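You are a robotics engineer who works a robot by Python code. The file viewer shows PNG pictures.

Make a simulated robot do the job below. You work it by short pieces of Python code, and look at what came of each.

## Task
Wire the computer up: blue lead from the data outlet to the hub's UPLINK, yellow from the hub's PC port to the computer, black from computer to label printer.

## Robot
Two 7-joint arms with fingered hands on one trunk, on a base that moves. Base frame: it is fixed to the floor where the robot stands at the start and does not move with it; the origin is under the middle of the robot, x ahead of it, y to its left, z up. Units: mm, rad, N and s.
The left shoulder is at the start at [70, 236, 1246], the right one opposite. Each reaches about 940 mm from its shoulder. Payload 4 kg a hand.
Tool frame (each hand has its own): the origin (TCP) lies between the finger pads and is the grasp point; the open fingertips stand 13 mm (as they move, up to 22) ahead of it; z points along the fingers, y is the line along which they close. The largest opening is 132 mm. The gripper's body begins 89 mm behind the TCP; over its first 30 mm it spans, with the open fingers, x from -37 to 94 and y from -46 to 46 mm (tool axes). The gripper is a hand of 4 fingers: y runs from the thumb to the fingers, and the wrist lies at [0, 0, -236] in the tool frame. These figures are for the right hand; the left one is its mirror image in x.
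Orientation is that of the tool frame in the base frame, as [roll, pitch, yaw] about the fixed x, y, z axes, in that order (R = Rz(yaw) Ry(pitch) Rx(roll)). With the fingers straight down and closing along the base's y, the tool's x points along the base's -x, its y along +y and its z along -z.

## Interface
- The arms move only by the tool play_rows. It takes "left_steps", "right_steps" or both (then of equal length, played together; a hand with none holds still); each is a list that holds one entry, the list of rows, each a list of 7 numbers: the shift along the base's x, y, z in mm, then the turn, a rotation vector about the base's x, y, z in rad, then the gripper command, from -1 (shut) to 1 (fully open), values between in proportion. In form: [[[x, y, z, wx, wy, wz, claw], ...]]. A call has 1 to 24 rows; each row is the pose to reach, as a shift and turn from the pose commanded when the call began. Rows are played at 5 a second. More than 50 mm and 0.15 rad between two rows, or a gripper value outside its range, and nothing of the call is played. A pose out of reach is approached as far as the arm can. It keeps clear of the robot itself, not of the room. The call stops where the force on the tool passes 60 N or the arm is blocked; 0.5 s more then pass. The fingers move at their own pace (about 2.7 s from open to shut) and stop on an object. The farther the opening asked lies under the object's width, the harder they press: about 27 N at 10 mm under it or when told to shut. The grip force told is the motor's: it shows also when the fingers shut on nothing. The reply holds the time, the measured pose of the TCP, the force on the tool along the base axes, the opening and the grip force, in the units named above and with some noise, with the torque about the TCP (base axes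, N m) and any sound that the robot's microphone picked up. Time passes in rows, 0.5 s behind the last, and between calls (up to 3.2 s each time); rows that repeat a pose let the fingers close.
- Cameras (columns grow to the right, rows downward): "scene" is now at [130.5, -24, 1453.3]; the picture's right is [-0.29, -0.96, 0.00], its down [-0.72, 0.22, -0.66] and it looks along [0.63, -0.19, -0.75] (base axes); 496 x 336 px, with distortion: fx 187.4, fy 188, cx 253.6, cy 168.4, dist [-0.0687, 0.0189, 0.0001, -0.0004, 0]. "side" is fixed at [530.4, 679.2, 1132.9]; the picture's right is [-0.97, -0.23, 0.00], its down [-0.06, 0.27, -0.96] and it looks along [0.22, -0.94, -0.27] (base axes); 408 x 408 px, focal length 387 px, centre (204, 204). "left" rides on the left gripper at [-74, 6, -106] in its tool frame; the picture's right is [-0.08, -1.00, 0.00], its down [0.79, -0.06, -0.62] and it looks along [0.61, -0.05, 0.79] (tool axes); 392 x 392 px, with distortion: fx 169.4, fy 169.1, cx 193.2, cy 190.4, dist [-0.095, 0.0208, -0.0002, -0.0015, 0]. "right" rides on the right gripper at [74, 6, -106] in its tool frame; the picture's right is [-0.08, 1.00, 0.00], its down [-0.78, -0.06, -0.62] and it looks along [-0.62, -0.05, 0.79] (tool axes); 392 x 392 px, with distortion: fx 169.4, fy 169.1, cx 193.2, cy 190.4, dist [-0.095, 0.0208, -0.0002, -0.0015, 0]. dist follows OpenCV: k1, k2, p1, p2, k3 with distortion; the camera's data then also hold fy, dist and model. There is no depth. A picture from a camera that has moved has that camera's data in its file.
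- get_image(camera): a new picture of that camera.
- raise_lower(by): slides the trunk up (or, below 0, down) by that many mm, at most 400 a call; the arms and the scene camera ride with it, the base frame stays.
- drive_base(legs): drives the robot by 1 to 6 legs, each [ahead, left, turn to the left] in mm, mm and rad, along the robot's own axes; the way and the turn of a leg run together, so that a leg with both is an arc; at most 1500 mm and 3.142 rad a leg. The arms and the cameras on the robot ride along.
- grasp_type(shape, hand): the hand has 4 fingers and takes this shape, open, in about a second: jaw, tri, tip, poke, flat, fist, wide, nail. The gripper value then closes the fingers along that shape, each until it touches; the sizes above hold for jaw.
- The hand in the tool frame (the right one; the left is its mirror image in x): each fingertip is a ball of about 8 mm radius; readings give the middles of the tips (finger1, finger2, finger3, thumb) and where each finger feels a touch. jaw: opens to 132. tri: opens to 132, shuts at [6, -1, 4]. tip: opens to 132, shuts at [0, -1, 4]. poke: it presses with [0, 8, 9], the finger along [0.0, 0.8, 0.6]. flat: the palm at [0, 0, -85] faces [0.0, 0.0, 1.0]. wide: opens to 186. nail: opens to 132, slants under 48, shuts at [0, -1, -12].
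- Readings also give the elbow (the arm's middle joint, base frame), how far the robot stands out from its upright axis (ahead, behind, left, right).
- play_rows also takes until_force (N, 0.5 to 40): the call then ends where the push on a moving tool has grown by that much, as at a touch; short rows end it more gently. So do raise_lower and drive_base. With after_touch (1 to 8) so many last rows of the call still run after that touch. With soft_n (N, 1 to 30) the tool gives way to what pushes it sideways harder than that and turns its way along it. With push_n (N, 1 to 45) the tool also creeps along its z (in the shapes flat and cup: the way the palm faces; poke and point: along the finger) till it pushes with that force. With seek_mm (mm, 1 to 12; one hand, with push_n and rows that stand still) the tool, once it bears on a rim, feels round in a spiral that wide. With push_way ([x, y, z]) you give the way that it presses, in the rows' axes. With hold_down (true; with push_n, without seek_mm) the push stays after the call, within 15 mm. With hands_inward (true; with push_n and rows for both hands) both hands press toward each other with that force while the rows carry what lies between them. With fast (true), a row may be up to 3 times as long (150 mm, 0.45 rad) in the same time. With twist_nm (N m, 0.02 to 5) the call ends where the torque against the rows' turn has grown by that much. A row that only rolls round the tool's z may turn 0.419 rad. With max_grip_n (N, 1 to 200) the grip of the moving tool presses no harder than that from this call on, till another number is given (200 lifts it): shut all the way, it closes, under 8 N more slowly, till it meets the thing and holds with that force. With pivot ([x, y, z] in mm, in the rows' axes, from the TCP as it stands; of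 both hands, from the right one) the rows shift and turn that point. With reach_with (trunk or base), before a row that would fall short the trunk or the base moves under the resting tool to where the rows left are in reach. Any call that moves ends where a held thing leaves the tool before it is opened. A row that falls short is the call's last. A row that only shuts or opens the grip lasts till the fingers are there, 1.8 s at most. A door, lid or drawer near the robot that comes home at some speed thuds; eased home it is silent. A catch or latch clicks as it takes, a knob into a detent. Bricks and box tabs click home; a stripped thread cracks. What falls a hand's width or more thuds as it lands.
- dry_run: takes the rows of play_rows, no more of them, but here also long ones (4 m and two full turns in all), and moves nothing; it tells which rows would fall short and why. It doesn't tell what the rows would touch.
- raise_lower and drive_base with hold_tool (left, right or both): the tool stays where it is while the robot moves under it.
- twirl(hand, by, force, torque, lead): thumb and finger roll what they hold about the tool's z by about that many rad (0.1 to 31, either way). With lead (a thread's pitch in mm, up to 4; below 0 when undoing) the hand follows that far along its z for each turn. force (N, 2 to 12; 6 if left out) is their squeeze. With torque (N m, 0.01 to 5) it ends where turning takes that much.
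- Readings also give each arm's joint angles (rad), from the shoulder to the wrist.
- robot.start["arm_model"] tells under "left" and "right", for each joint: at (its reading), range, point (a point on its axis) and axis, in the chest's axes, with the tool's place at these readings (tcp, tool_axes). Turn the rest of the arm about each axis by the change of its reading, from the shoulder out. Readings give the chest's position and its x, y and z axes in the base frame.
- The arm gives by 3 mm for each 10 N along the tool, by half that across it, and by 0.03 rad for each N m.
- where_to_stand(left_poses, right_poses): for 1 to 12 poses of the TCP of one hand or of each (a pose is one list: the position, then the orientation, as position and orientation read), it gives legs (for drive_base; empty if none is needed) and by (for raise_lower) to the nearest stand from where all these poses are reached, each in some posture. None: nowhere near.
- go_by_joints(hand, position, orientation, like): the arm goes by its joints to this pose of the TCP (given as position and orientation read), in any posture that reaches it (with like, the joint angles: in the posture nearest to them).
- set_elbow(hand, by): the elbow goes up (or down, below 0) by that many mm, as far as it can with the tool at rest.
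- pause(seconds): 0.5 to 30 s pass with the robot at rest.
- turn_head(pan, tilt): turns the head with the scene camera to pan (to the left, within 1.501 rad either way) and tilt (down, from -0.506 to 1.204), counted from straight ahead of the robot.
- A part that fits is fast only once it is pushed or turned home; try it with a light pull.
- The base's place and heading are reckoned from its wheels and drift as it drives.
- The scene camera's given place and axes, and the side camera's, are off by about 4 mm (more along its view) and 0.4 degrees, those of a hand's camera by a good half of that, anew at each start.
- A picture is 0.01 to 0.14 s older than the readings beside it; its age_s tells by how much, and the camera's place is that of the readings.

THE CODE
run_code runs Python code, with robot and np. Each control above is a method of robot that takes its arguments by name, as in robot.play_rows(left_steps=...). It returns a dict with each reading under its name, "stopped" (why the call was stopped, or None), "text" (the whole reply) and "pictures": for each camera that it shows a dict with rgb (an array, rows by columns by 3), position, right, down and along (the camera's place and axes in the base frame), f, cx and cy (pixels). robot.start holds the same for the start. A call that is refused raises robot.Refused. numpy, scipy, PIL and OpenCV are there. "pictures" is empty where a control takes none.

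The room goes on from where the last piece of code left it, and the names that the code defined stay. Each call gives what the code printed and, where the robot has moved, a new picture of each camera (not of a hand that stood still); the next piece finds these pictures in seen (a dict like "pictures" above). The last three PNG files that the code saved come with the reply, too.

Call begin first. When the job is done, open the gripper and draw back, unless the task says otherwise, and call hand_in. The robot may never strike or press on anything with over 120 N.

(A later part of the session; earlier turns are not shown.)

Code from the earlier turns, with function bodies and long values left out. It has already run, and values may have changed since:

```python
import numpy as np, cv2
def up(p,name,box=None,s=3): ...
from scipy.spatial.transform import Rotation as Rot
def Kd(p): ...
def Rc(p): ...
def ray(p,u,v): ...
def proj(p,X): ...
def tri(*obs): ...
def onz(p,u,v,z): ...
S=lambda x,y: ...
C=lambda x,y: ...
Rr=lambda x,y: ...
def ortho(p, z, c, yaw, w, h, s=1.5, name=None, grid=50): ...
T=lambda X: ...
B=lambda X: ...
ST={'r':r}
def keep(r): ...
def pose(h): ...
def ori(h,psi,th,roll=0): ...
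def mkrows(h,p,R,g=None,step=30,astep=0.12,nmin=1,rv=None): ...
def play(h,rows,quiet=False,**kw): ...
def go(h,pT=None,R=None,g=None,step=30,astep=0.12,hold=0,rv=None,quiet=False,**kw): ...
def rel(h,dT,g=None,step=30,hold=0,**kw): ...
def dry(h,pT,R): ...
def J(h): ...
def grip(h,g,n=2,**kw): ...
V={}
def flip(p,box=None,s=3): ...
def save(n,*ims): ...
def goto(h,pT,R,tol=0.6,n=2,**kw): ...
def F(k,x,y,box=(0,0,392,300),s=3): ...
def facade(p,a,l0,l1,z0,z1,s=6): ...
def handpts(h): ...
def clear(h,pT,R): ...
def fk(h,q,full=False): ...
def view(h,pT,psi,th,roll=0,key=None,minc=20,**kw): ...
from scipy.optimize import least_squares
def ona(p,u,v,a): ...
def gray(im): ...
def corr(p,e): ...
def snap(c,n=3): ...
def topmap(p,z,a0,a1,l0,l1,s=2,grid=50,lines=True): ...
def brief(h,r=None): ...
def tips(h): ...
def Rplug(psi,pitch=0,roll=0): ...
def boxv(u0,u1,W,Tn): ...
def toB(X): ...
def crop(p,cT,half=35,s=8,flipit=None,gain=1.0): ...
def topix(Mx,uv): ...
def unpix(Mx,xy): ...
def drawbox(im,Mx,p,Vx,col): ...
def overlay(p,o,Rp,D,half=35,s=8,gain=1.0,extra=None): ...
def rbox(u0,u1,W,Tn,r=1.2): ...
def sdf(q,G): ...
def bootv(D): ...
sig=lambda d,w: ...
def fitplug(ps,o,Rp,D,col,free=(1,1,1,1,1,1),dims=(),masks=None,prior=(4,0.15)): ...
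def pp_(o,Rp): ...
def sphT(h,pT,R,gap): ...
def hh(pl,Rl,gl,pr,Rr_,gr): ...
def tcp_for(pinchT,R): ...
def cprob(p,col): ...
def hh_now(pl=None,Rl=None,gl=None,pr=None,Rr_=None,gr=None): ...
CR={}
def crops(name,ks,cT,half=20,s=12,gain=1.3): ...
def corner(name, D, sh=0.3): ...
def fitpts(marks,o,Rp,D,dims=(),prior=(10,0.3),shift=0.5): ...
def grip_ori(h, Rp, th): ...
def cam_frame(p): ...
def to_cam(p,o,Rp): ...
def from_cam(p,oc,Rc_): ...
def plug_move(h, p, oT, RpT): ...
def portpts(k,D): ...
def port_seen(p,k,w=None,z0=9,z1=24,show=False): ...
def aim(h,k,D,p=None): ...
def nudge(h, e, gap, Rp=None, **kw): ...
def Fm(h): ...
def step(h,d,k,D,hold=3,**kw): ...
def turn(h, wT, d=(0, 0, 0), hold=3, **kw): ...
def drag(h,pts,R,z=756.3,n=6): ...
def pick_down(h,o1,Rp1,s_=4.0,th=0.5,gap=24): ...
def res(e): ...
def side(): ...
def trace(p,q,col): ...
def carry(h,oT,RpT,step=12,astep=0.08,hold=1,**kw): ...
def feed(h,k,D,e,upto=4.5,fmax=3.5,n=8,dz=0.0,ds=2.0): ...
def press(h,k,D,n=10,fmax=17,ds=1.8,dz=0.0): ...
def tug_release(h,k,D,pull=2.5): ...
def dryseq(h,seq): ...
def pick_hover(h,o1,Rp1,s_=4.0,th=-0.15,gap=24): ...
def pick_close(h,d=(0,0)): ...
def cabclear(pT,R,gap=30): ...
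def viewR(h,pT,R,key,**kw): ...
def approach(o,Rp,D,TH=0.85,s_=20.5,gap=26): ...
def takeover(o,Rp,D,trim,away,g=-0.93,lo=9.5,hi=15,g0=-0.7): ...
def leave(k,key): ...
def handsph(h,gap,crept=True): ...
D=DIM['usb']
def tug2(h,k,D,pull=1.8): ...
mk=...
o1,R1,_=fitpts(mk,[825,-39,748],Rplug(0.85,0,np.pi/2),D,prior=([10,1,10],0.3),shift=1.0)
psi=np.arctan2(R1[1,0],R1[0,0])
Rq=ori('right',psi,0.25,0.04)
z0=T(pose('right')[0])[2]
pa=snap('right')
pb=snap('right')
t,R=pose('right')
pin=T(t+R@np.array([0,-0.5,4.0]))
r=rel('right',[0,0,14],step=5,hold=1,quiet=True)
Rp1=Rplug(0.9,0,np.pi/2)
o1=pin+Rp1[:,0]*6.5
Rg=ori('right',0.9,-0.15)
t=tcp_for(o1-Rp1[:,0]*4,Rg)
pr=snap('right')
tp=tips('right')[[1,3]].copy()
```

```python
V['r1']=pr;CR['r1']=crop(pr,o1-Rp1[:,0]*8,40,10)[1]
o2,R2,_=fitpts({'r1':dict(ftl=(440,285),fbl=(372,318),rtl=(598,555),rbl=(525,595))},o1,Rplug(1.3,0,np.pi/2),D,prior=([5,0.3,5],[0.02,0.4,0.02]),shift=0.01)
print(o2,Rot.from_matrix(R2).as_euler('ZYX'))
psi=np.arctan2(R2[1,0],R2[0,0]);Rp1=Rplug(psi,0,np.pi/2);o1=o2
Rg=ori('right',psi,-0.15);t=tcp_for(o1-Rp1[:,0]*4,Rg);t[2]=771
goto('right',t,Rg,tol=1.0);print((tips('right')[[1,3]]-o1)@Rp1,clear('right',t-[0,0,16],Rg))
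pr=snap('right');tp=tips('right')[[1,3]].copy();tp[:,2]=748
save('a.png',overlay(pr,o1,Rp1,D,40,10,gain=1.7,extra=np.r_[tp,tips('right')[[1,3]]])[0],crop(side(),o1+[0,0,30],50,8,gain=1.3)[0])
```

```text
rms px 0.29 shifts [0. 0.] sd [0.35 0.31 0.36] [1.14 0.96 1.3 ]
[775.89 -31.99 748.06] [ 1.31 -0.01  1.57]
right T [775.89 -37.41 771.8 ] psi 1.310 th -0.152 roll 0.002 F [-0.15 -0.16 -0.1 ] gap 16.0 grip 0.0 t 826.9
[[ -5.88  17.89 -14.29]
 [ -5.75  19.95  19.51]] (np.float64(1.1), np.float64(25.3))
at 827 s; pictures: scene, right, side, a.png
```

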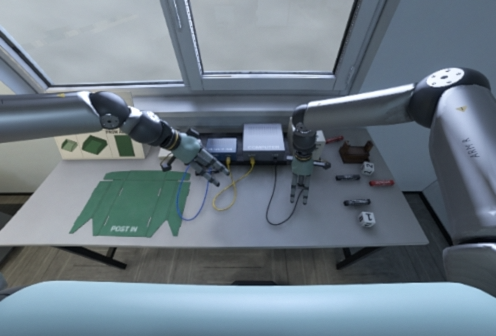

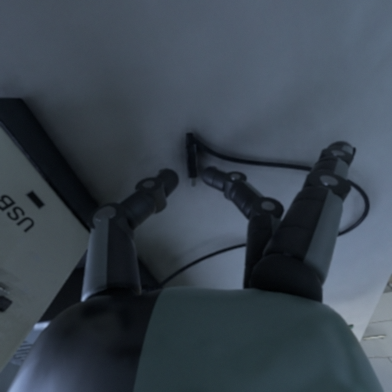

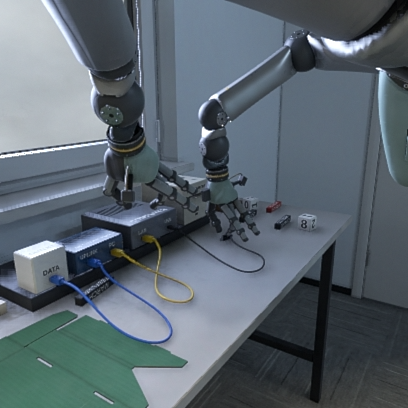

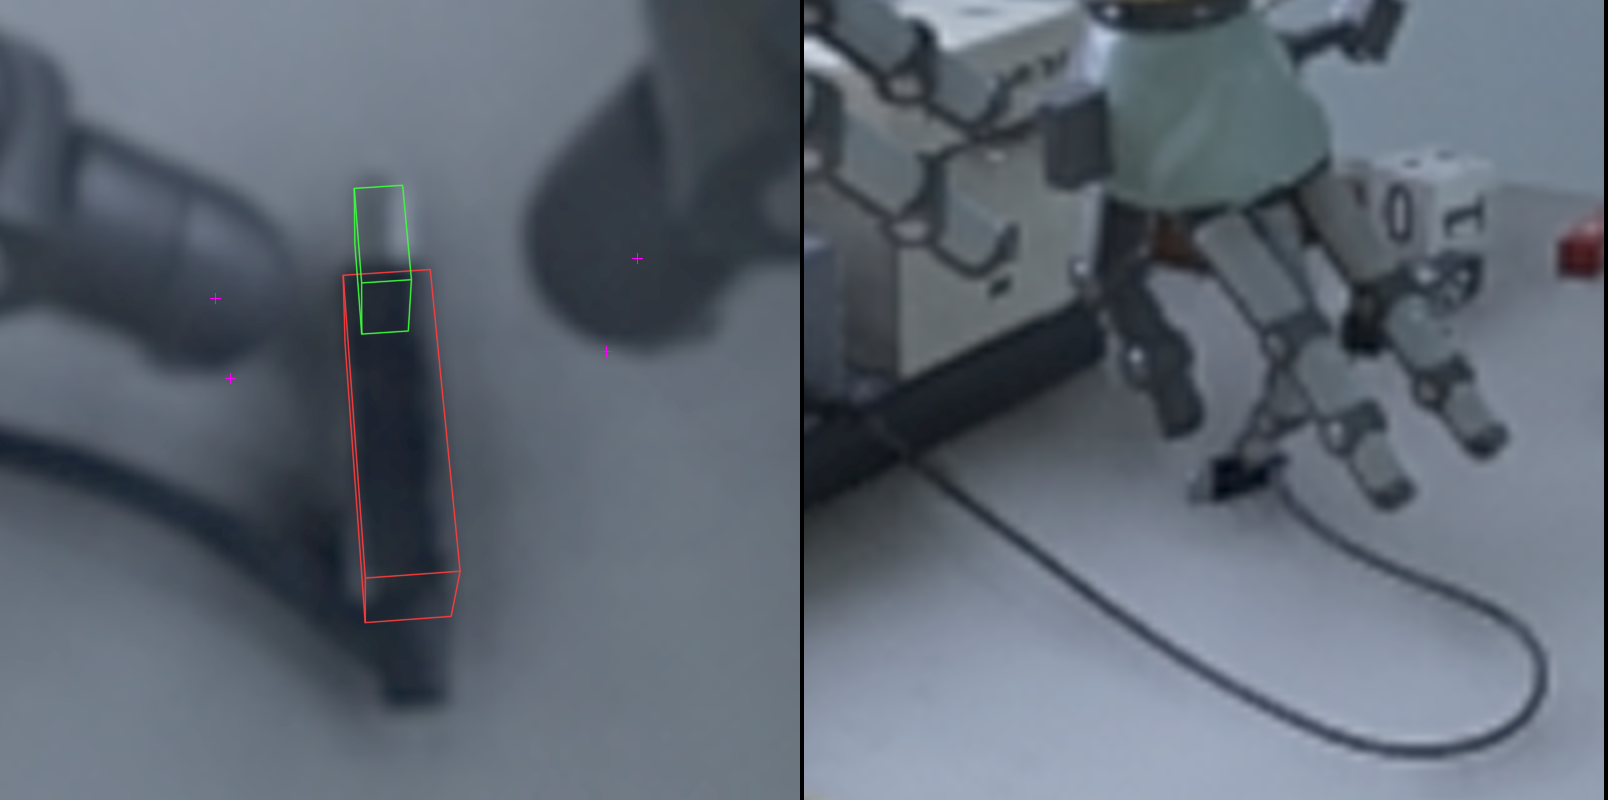

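```python
pick_close('right',(-1.9,0.6))
```

```text
right T [773.42 -35.35 757.7 ] psi 1.310 th -0.152 roll 0.002 F [-0.67  0.93  0.  ] gap 16.4 grip 0.1 t 829.9
    ["stopped in row 9 (right hand): the force on the tool changed by as much as was asked; the commanded pose now lies on the row's line, as far along as the tool got"]
right T [773.56 -35.72 757.3 ] psi 1.311 th -0.152 roll -0.001 F [-0.3   0.53  4.6 ] gap 16.6 grip 0.1 t 831.1
[None, [-4.9, 16.0, 14.9], None, [-6.2, -21.1, 15.6]]
right T [773.52 -37.34 754.8 ] psi 1.309 th -0.154 roll -0.003 F [1.5  0.56 2.8 ] gap 3.8 grip 24.3 t 832.2
[None, [-0.2, 3.4, 5.0], None, [-1.0, -7.1, 4.6]] [[22.8, 95.8, -7.3], [-0.4, 8.4, 4.3], [-22.7, 99.8, -10.3], [0.5, -12.4, 3.4]]
right T [774.47 -35.59 795.  ] psi 1.310 th -0.151 roll -0.002 F [-0.23  0.34 -0.7 ] gap 3.5 grip 11.1 t 833.8
[None, [0.2, 2.7, 5.3], None, [-0.1, -4.8, 3.5]] [[22.6, 83.3, 2.2], [-0.4, 8.4, 4.3], [-23.0, 78.0, 3.2], [0.5, -12.4, 3.4]]
at 834 s; pictures: scene, right, side, a.png
```

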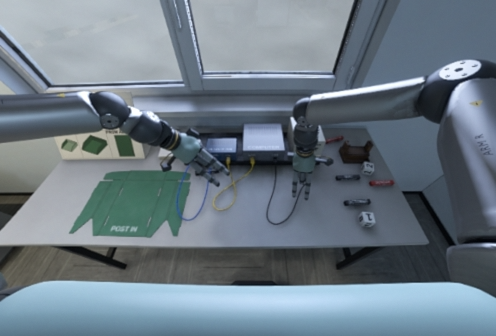

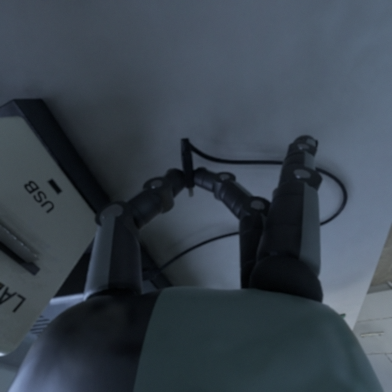

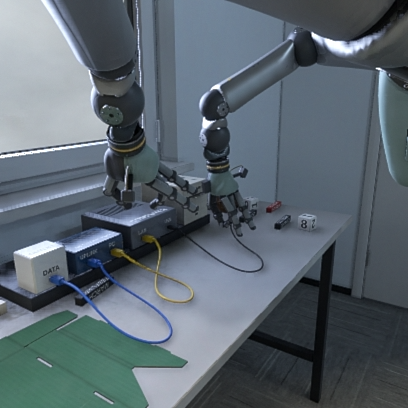

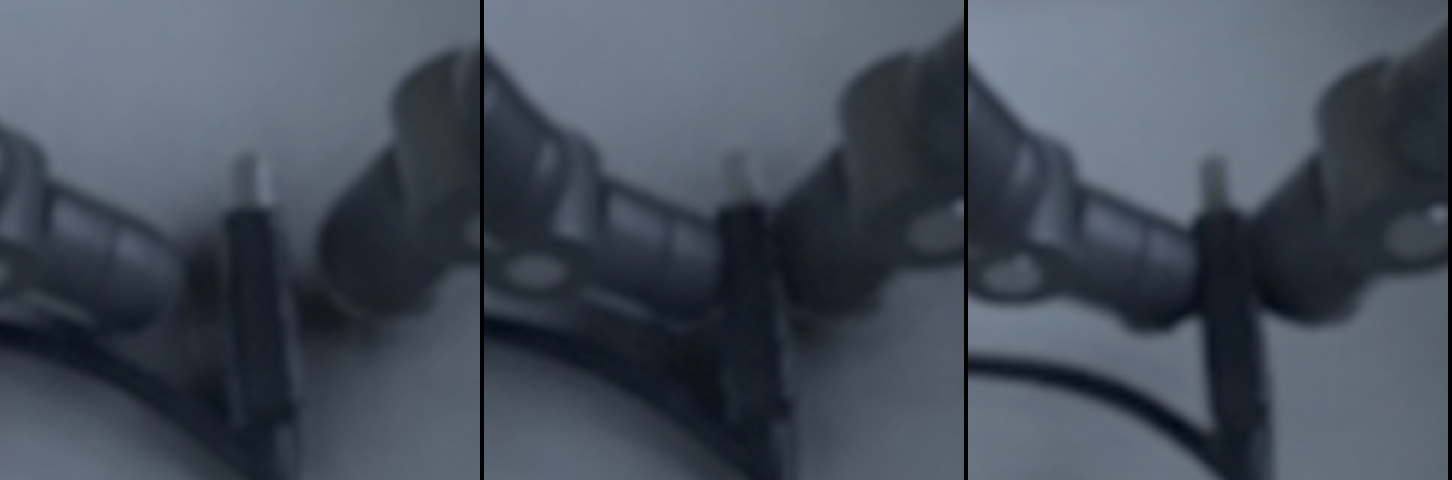

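```python
r=grip('right',-0.98,2,max_grip_n=24);r=grip('right',-1,4,max_grip_n=24);brief('right')
r=go('right',[765,-35,850],ori('right',0.9,-0.15),quiet=True,step=15,astep=0.1);brief('right')
r=go('right',[750,-30,890],ori('right',-0.2,-0.15),quiet=True,step=15,astep=0.1,hold=2);brief('right');s1=side()
r=go('right',[740,-20,900],ori('right',-1.25,-0.15),quiet=True,step=15,astep=0.1,hold=2);brief('right');J('right');print(r.get('right_touch'))
t,R=pose('right');pin=T(t+R@np.array([0,-0.5,4.0]))
Rp=Rplug(-1.25,0,np.pi/2);o=pin+Rp[:,0]*3.5+[0,0,-2.5];print(o)
s2=side()
save('a.png',crop(s1,[730,10,800],70,5,gain=1.3)[0],crop(s2,[730,10,800],70,5,gain=1.3)[0])
```

```text
right T [774.53 -35.47 794.8 ] psi 1.310 th -0.151 roll -0.002 F [-0.37 -1.31 -0.9 ] gap 3.5 grip 11.4 t 835.4
right T [763.43 -34.91 849.  ] psi 0.900 th -0.151 roll -0.001 F [ 0.08 -1.36  0.4 ] gap 3.5 grip 10.8 t 836.9
right T [750.3  -31.16 888.8 ] psi -0.202 th -0.153 roll -0.005 F [-0.12 -0.26 -0.4 ] gap 3.5 grip 10.9 t 839.5
right T [739.86 -20.65 901.7 ] psi -1.244 th -0.146 roll -0.002 F [-1.   -0.48  0.3 ] gap 3.5 grip 10.6 t 842.4
right [1.859, 0.693, -1.918, 1.813, -1.257, 0.276, 2.37] elbow [ 569.88 -280.   1263.8 ]
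[None, [-0.8, 3.4, 4.9], None, [-0.2, -5.7, 3.8]]
[740.3  -23.58 895.24]
at 842 s; pictures: scene, right, side, a.png
```

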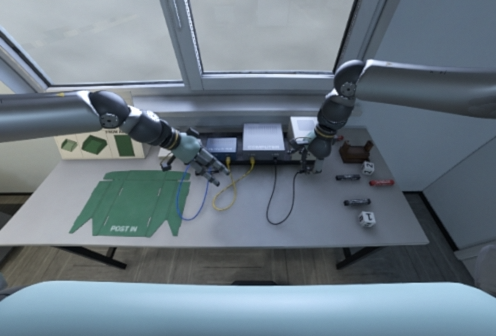

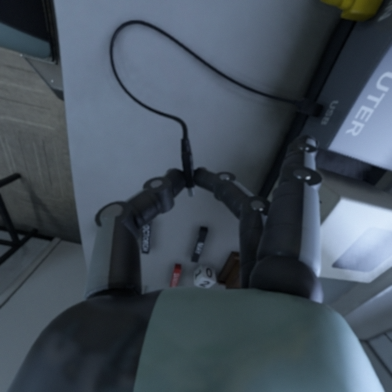

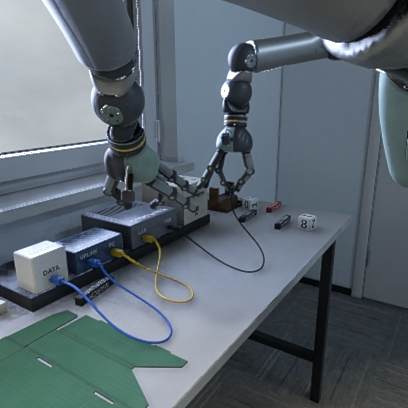

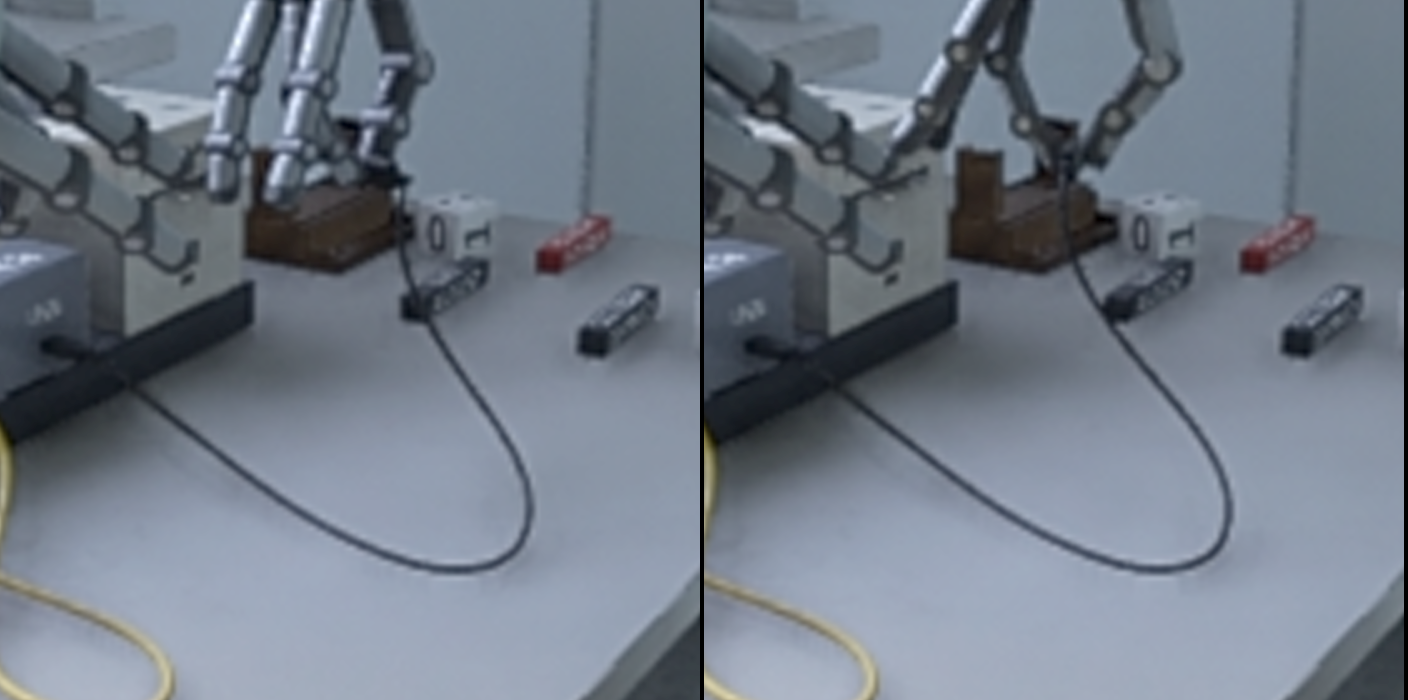

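```python
r=go('right',[695,-95,900],ori('right',-1.25,-0.15),quiet=True,step=12,hold=3);brief('right');J('right')
t,R=pose('right');pin=T(t+R@np.array([0,-0.5,4.0]))
Rp=Rplug(-1.25,0,np.pi/2);o=pin+Rp[:,0]*3.5+[0,0,-2.5];print(o)
R85=grip_ori('left',Rp,0.85);t0=tcp_for(o-Rp[:,0]*21,R85);zl=T(R85[:,2]);R11=grip_ori('left',Rp,1.1)
for dl in (0,100,150):
    s_=np.array([0,dl,0.])
    print(dl,end=' ');dryseq('left',[(t0+s_+[-35,110,25],R11),(t0+s_-zl*45,R85),(t0+s_-zl*10,R85)])
V['r1']=snap('right');V['s1']=side()
save('a.png',crop(V['s1'],[700,-10,800],70,5,gain=1.3)[0],flip(V['r1']['rgb']) if False else crop(V['r1'],[680,0,800],110,3,gain=1.5)[0])
```

```text
right T [694.79 -92.96 900.  ] psi -1.253 th -0.151 roll 0.006 F [ 0.28  0.1  -0.7 ] gap 3.5 grip 10.5 t 845.4
right [1.909, 0.944, -1.957, 1.988, -1.285, 0.243, 2.292] elbow [ 510.09 -344.89 1260.1 ]
[695.25 -95.85 893.54]
0 6 every row is in reach
100 6 every row is in reach
150 6 every row is in reach
at 845 s; pictures: scene, right, side, a.png
```

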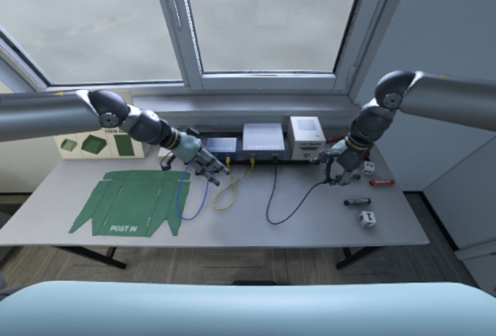

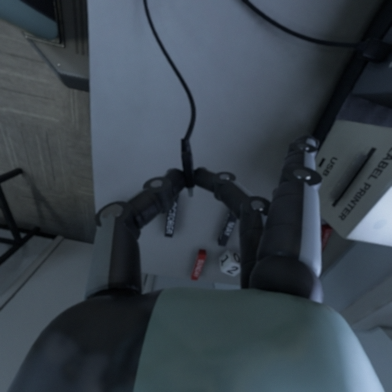

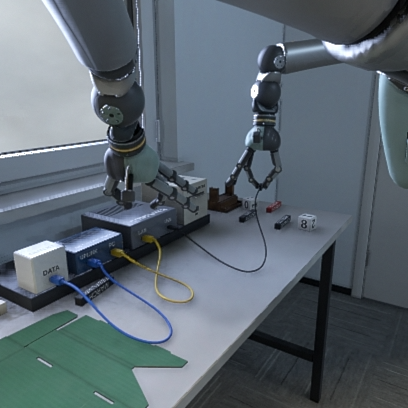

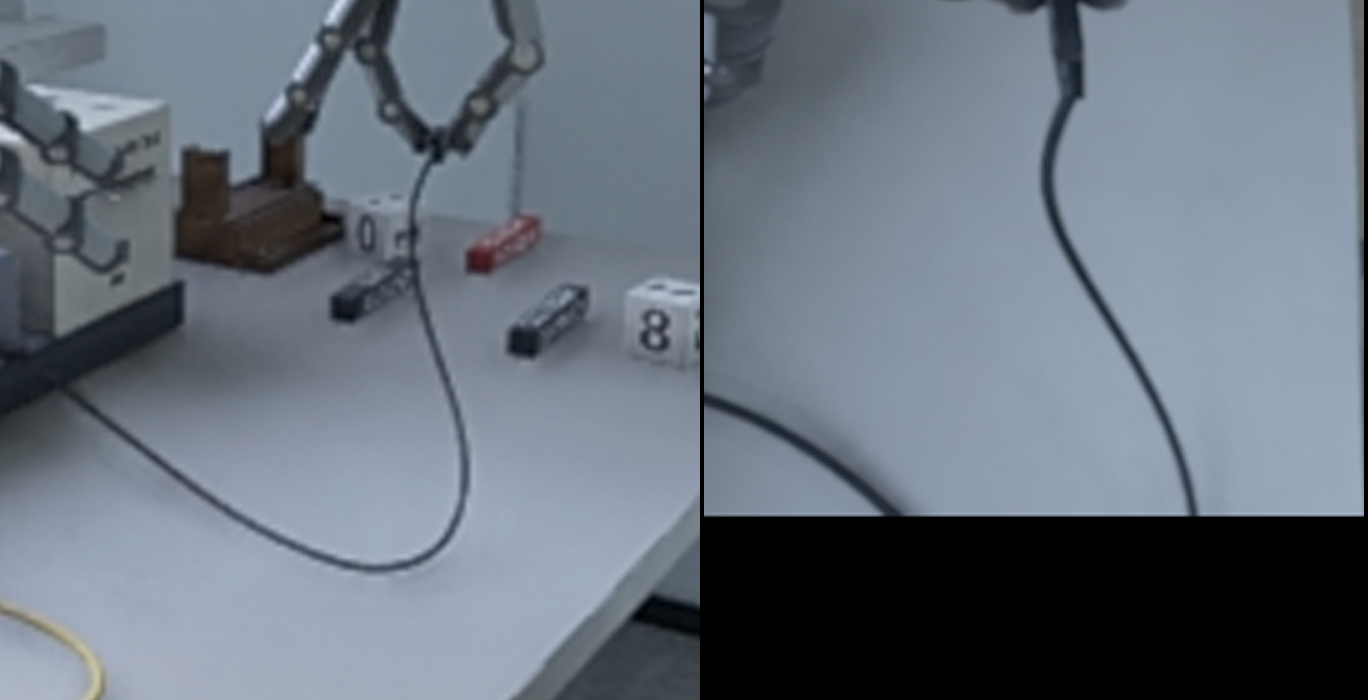

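```python
Ms=crop(V['s1'],[700,-10,800],70,5)[1];Mr=crop(V['r1'],[680,0,800],110,3)[1]
from scipy.interpolate import interp1d
def dens(P_,n=200):
    P_=np.array(P_,float);s_=np.r_[0,np.cumsum(np.linalg.norm(np.diff(P_,axis=0),axis=1))];return interp1d(s_,P_,axis=0,kind='cubic')(np.linspace(0,s_[-1],n))
cr=np.array([unpix(Mr,q) for q in dens([(368,95),(350,130),(344,175),(355,230),(385,285),(425,350),(460,420),(490,510)])])
ps_=V['s1'];CORD=[]
for q in [(435,158),(418,185),(413,225),(418,275),(435,340),(455,410),(466,470)]:
    u=unpix(Ms,q)
    def rs(x): return proj(ps_,B(np.array([x[0],L_,x[1]])))-u
    best=None
    for L_ in np.arange(-80,90,2.):
        x=least_squares(rs,[680,830]).x;X=np.array([x[0],L_,x[1]]);d=np.linalg.norm(cr-proj(V['r1'],B(X)),axis=1).min()
        if best is None or d<best[0]: best=(d,X)
    CORD.append(best[1]);print(best)
CORD=dens(CORD,60)
def lowfing(t,R):
    P_=[]
    for x in(-23,23): P_+=[np.array([x,35,-90])*(1-k)+np.array([x,95,-5])*k for k in np.linspace(0,1,8)]
    P_+=[np.array([0,50,-45])*(1-k)+np.array([0,22,4])*k for k in np.linspace(0,1,5)]+[[-74,6,-106],[-55,6,-106]]
    return t+T(np.array(P_,float)@R.T)
for nm,t,R in (('pre',t0+[-60,110,25],R11),('b45',t0-zl*45,R85),('b0',t0,R85)):
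    d=np.linalg.norm(lowfing(t,R)[:,None]-CORD[None],axis=2).min(1);print(nm,np.round(d))
```

```text
(np.float64(0.3367907685821597), array([661.62, -16.  , 905.57]))
(np.float64(0.36329389915122834), array([685.74, -48.  , 881.28]))
(np.float64(1.012273916065204), array([683.81, -40.  , 862.16]))
(np.float64(0.3801127353124076), array([674.1 , -28.  , 840.18]))
(np.float64(0.31717591704874804), array([654.71, -10.  , 814.35]))
(np.float64(0.1280726630452181), array([631.26,  14.  , 790.01]))
(np.float64(0.23544473586726172), array([615.07,  34.  , 769.55]))
pre [145. 131. 117. 103.  90.  77.  65.  54. 141. 127. 113.  99.  85.  71.  57.  43. 102. 100.  87.  74.  60. 189. 181.]
b45 [ 84.  71.  57.  44.  31.  21.  18.  25. 106.  95.  85.  76.  69.  65.  63.  65.  58.  55.  50.  45.  37. 109. 104.]
b0 [56. 42. 29. 17. 14. 23. 36. 50. 81. 72. 65. 60. 59. 62. 68. 76. 36. 33. 29. 27. 30. 69. 62.]
at 845 s; pictures: none, as the robot has not moved
```

```python
CORD=dens([(683,-61,893),(686,-48,881),(684,-40,862),(674,-28,840),(655,-10,814),(631,14,790),(615,34,770),(620,70,745)],80)
R10=grip_ori('left',Rp,1.0)
path=[(np.array([680,150,940.]),R11),(np.array([615,30,935.]),R11),(np.array([618,-45,897.]),R10),(t0-zl*45+[-4,-7,0],R85),(t0-zl*20,R85),(t0,R85)]
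for (ta,Ra),(tb,Rb) in zip(path[:-1],path[1:]):
    out=[]
    for k in np.linspace(0,1,5):
        t=ta*(1-k)+tb*k;R=Rot.from_rotvec(Rot.from_matrix(Rb@Ra.T).as_rotvec()*k).as_matrix()@Ra
        out.append((int(np.linalg.norm(lowfing(t,R)[:,None]-CORD[None],axis=2).min()),int(hh_now(t,R,30)[0])))
    print(tb,out)
dryseq('left',path[:-1])
```

```text
[615.  30. 935.] [(127, 157), (107, 130), (81, 106), (64, 86), (61, 75)]
[618. -45. 897.] [(61, 75), (42, 71), (26, 71), (19, 71), (28, 56)]
[642.33 -58.19 893.04] [(28, 56), (28, 49), (27, 43), (26, 37), (26, 31)]
[667.91 -63.81 893.04] [(26, 31), (24, 27), (21, 22), (18, 19), (16, 16)]
[685.18 -73.91 893.04] [(16, 16), (16, 13), (15, 10), (14, 8), (14, 7)]
8 every row is in reach
at 845 s; pictures: scene, side
```

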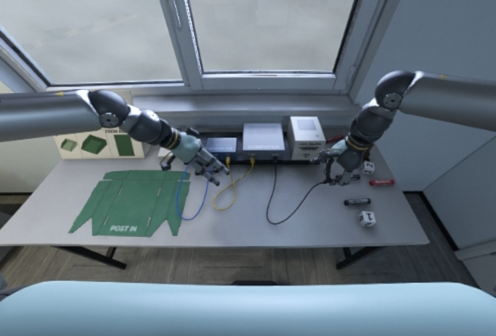

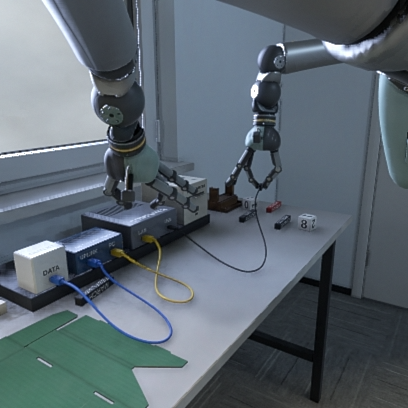

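```python
r=go('left',*path[0],quiet=True,g=-0.5);brief('left');J('left')
r=go('left',*path[1],quiet=True,step=20);brief('left');J('left')
go('left',[612,-30,910],R10,quiet=True,step=15)
viewR('left',np.array([618,-85,895.]),R10,'h3',step=12,until_force=5);brief('left');J('left')
viewR('left',*path[3],'h2',step=12,until_force=5);brief('left');J('left')
viewR('left',t0-zl*26,R85,'h1',step=10,until_force=5);brief('left');J('left')
crops('b.png',['h1','h2','h3'],o-Rp[:,0]*12,24,13,gain=1.8)
```

```text
left T [681.39 149.87 938.6 ] psi 2.404 th -1.571 roll 1.566 F [0.06 0.13 0.3 ] gap 31.7 grip 0.1 t 848.8
left [1.018, 0.824, -2.145, 2.281, 1.021, -0.297, -2.538] elbow [ 496.92  626.13 1048.9 ]
left T [614.57  30.28 934.  ] psi 0.306 th 1.579 roll 1.567 F [-1.05 -0.61 -0.9 ] gap 31.7 grip 0.1 t 850.7
left [0.778, 0.417, -2.072, 2.21, 1.236, -0.445, -2.899] elbow [513.31 502.36 954.6 ]
left T [615.99 -84.56 897.4 ] psi -2.986 th -1.568 roll 1.568 F [0.28 0.96 0.5 ] gap 31.7 grip 0.0 t 855.4
left [0.567, 0.051, -1.916, 1.799, 1.237, -0.483, -2.96] elbow [470.28 375.63 896.9 ]
left T [644.93 -58.29 891.2 ] psi -1.978 th 1.503 roll 1.563 F [ 0.39 -0.18  1.  ] gap 31.7 grip 0.1 t 857.8
left [0.527, 0.026, -1.881, 1.751, 1.361, -0.483, -3.025] elbow [456.91 371.71 892.1 ]
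left T [660.61 -60.56 893.1 ] psi 1.170 th -1.632 roll 1.563 F [-0.36  0.4  -0.1 ] gap 31.7 grip 0.1 t 859.5
left [0.52, 0.037, -1.822, 1.724, 1.288, -0.461, -2.99] elbow [458.77 374.43 890.1 ]
at 860 s; pictures: scene, left, side, b.png
```

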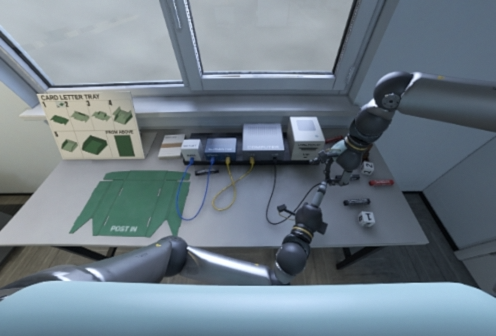

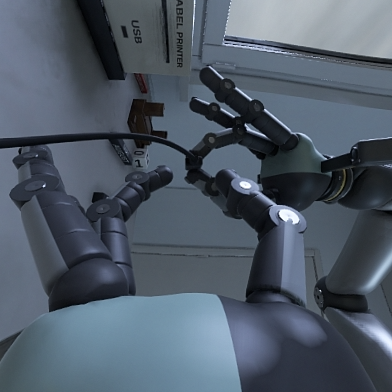

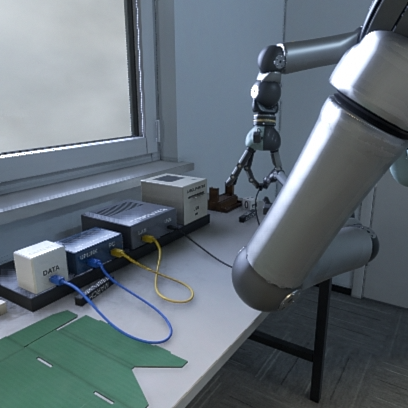

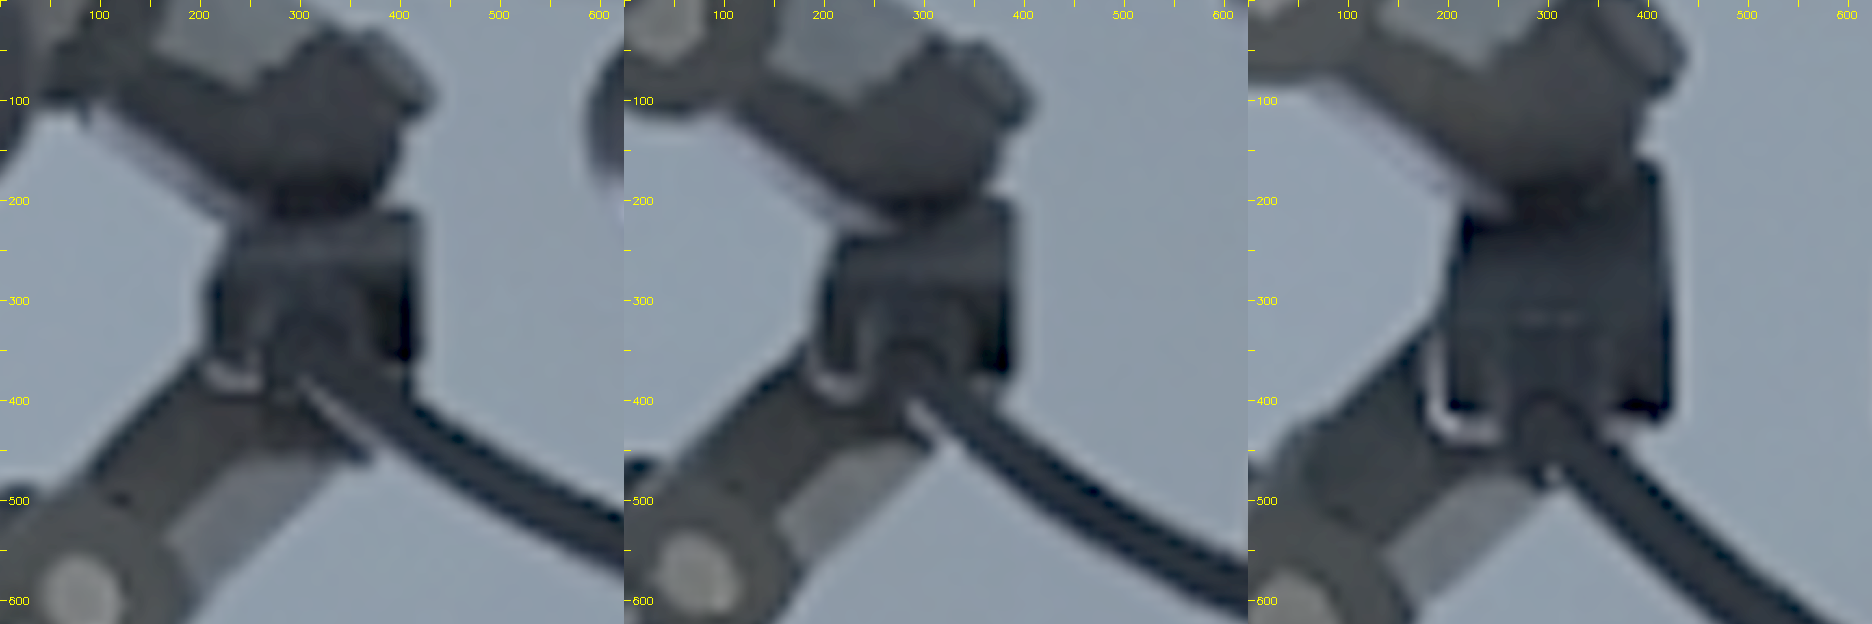

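```python
mk={'h1':dict(rtl=(205,265),rtr=(420,262),rbr=(418,368),rbl=(203,372),ftr=(420,208)),
'h2':dict(rtl=(191,283),rtr=(394,278),rbr=(392,382),rbl=(188,385),ftr=(388,200)),
'h3':dict(rtl=(187,315),rtr=(427,308),rbr=(427,422),rbl=(184,428),ftr=(409,160))}
o1,R1,D1=fitpts(mk,o,Rp,D,prior=(2,0.1),shift=1.0)
print(o1,(o1-o)@Rp,Rot.from_matrix(R1).as_euler('ZYX'),(tips('right')[[1,3]]-o1)@R1)
save('b.png',*[overlay(V[k],o1,R1,D1,27,11,gain=1.7)[0] for k in('h1','h2','h3')])
o,Rp=o1,R1
Rl=Rot.from_rotvec(B(Rp[:,0])*-0.02).as_matrix()@grip_ori('left',Rp,0.85);tl=tcp_for(o-Rp[:,0]*21,Rl);print(tl,hh_now(tl,Rl,14))
goto('left',tl-T(Rl[:,2])*18,Rl,g=28/66-1,tol=1.0,step=6);V['h4']=snap('left')
goto('left',tl,Rl,g=23/66-1,step=4,until_force=4,n=1);J('left')
r=rel('left',[0,0,0],hold=2,quiet=True);V['h5']=snap('left')
print((tips('left')[[1,3]]-o)@Rp,ST['r'].get('left_touch'))
save('a.png',overlay(V['h5'],o,Rp,D,28,14,extra=np.r_[tips('left')[[1,3]],[o-Rp[:,0]*21]],gain=1.6)[0],crop(V['h5'],o-Rp[:,0]*8,28,14,gain=1.6)[0])
```

```text
rms px 0.24 shifts [-0.63  0.18  0.49 -0.01  0.13  0.17] sd [1.4  0.68 0.75] [0.88 0.81 0.7 ]
[694.27 -96.86 893.94] [0.65 0.4  1.25] [-1.23 -0.03  1.49] [[ -2.08   2.06 -11.31]
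 [ -2.47   1.64  10.43]]
[683.79 -75.12 893.  ] (np.float64(4.9), (15, 16), np.float64(49.2))
left T [668.4  -65.98 893.5 ] psi -0.930 th 1.524 roll 1.465 F [ 0.16 -0.15  0.2 ] gap 29.8 grip 0.1 t 861.6
left T [684.07 -75.93 893.3 ] psi -0.962 th 1.519 roll 1.463 F [ 0.14 -0.37  0.4 ] gap 23.8 grip 0.0 t 864.1
left [0.525, -0.002, -1.747, 1.684, 1.216, -0.538, -2.885] elbow [460.16 357.55 894.7 ]
[[-19.57 -19.76  -0.29]
 [-19.98  20.04  -0.82]] None
at 865 s; pictures: scene, left, side, b.png, a.png
```

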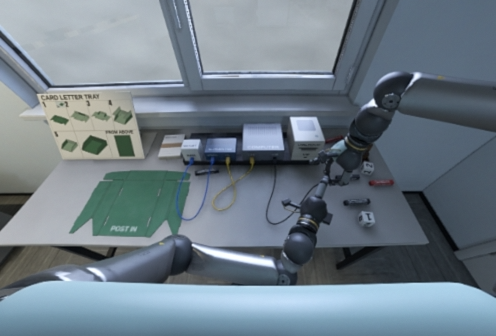

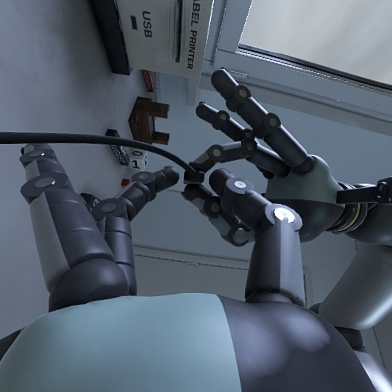

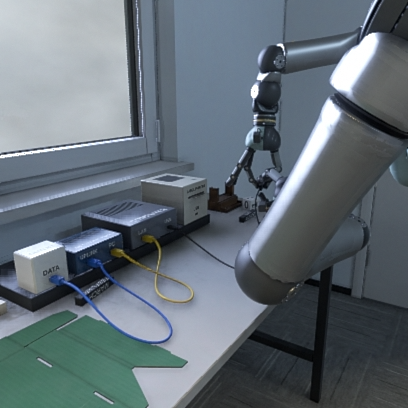

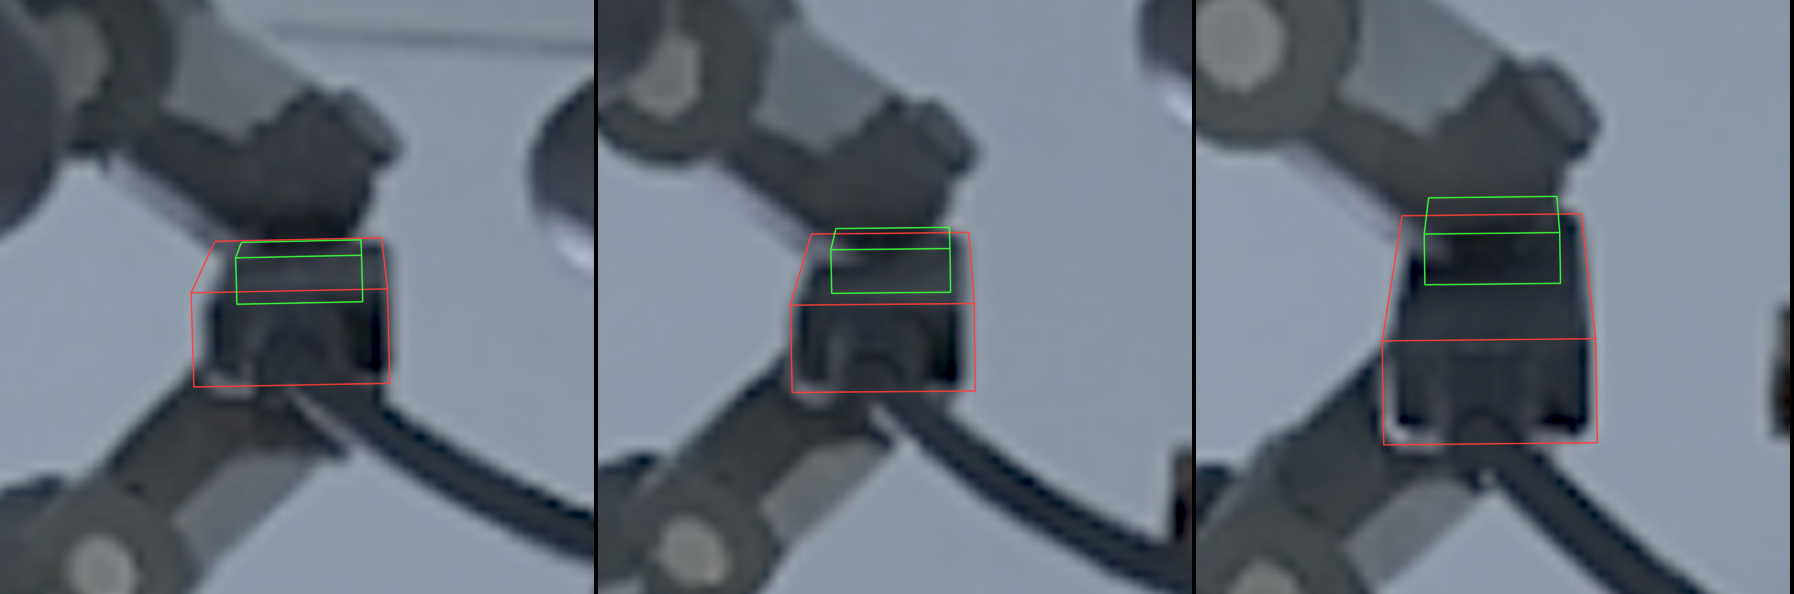

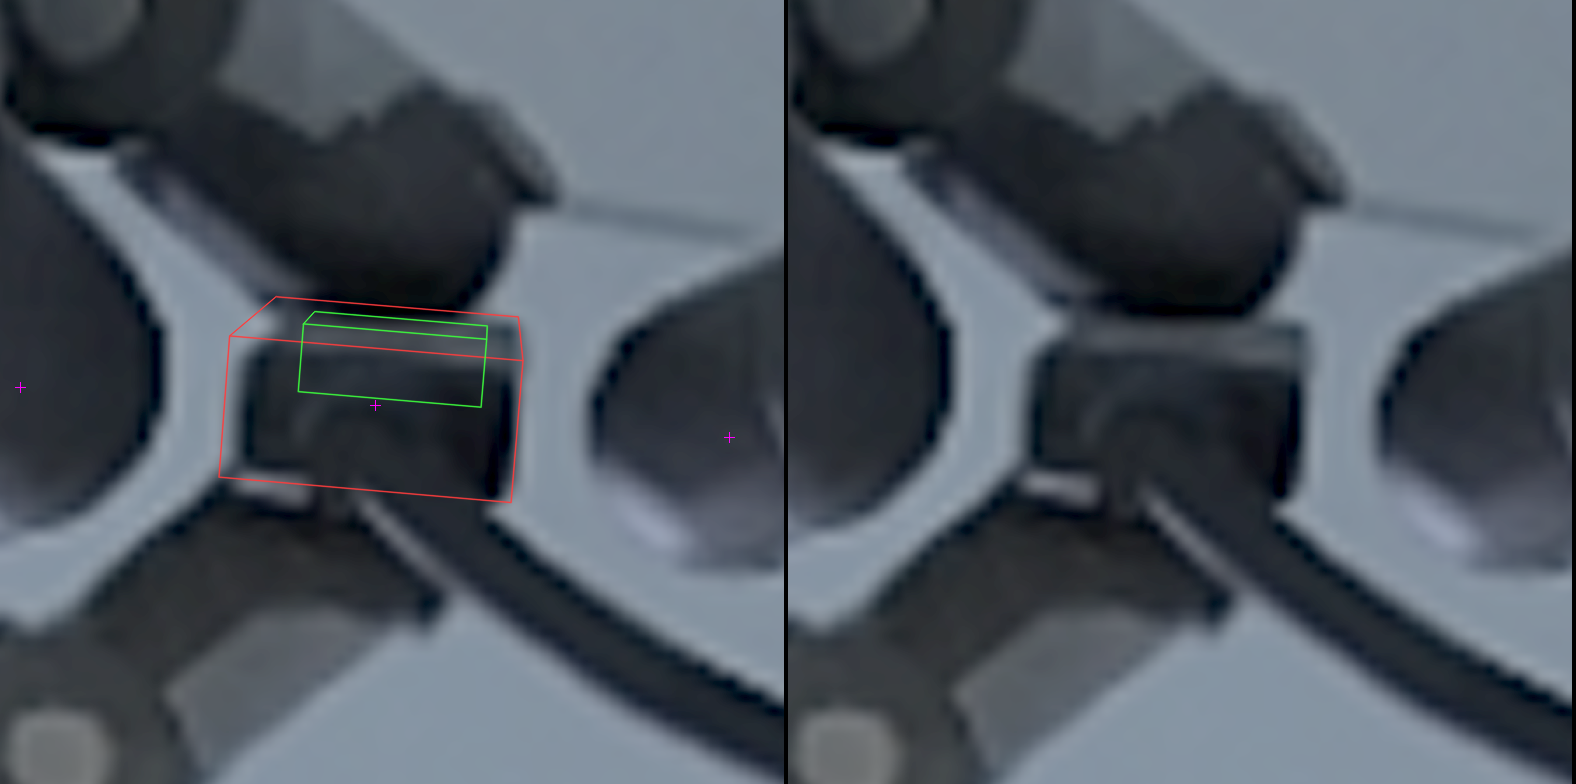

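```python
rel('left',Rp@np.array([-0.4,0,-1.2]),hold=2,quiet=True);V['h6']=snap('left')
r=grip('left',-0.93,6,max_grip_n=25);brief('left');print(r.get('left_touch'),r['left_fingertips'],r['right_wrist_force'],r.get('right_touch'))
V['h7']=snap('left')
save('a.png',crop(V['h6'],o-Rp[:,0]*8,28,14,gain=1.6)[0],crop(V['h7'],o-Rp[:,0]*8,28,14,gain=1.6)[0])
```

```text
left T [684.57 -74.14 893.9 ] psi -0.962 th 1.519 roll 1.463 F [ 1.82 -0.6  -0.5 ] gap 12.7 grip 21.8 t 868.3
[None, [-0.5, 9.4, 4.0], None, [0.1, -7.0, 3.3]] [[-22.5, 83.5, 1.6], [-0.8, 12.8, 4.2], [23.0, 86.1, -0.4], [-0.1, -13.9, 3.8]] [-0.6, 1.0, 0.1] [None, [-0.1, 3.5, 4.9], None, [-0.1, -5.0, 3.4]]
at 868 s; pictures: scene, left, side, a.png
```

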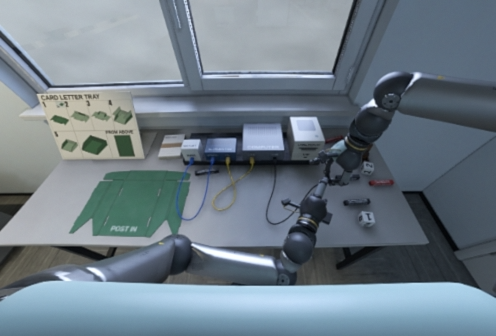

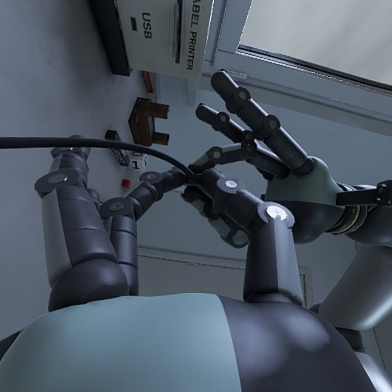

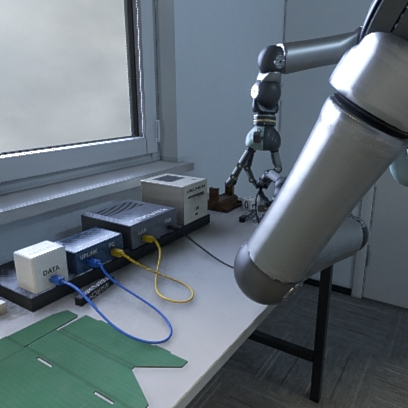

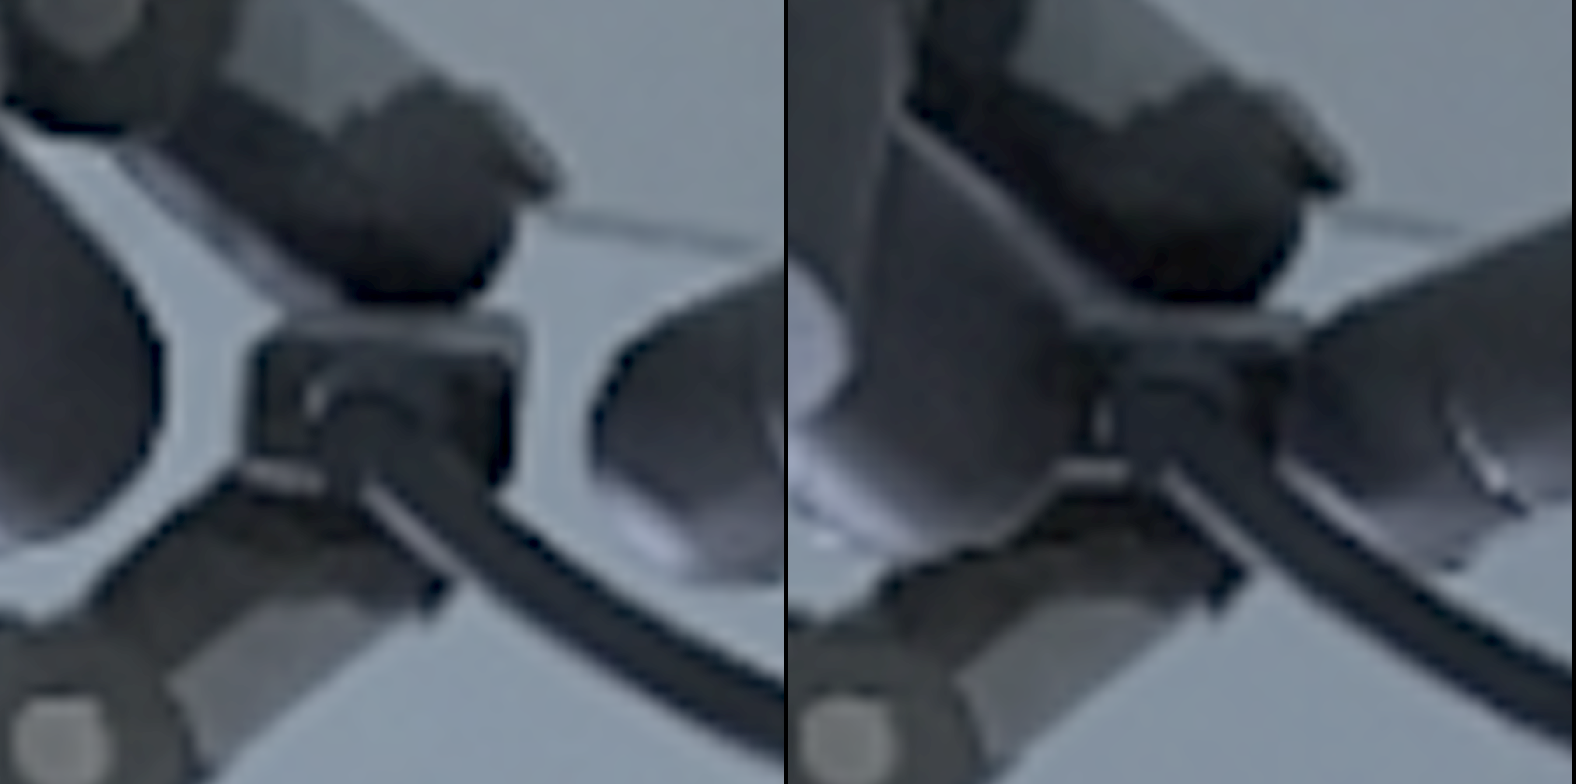

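```python
r=grip('right',-0.72,4);brief('right')
r=rel('right',Rp[:,0]*30+np.array([0,0,20.]),step=8,until_force=4,hold=1);brief('left');print(r.get('left_touch'),r['left_fingertips'])
V['h8']=snap('left')
crops('b.png',['h8'],o-Rp[:,0]*12,25,16,gain=1.7)
save('a.png',overlay(V['h8'],o,Rp,D,28,14,gain=1.6)[0],crop(snap('right'),o-Rp[:,0]*8,35,11,gain=1.6)[0])
t,R=pose('right')
dryseq('right',[(T(t)+[10,-70,50],R),(np.array([720,-300,1000.]),ori('right',-0.6,0.0)),(np.array([720,-380,1000.]),ori('right',0.0,0.2))])
```

```text
right T [696.26 -94.33 899.2 ] psi -1.253 th -0.149 roll 0.005 F [ 0.4   0.36 -0.4 ] gap 19.0 grip 0.1 t 870.8
right T [ 705.31 -121.16  921.2 ] psi -1.253 th -0.151 roll 0.005 F [-0.35 -0.77 -0.2 ] gap 19.0 grip 0.1 t 872.6
left T [684.22 -74.06 893.9 ] psi -0.962 th 1.519 roll 1.463 F [-0.29  0.21 -0.8 ] gap 12.8 grip 22.1 t 872.6
[None, [0.0, 8.3, 3.4], None, [-0.9, -6.6, 3.3]] [[-23.1, 76.6, 4.0], [-0.8, 12.8, 4.2], [23.0, 77.9, 3.4], [-0.1, -13.9, 3.8]]
5 every row is in reach
at 873 s; pictures: scene, right, side, b.png, a.png
```

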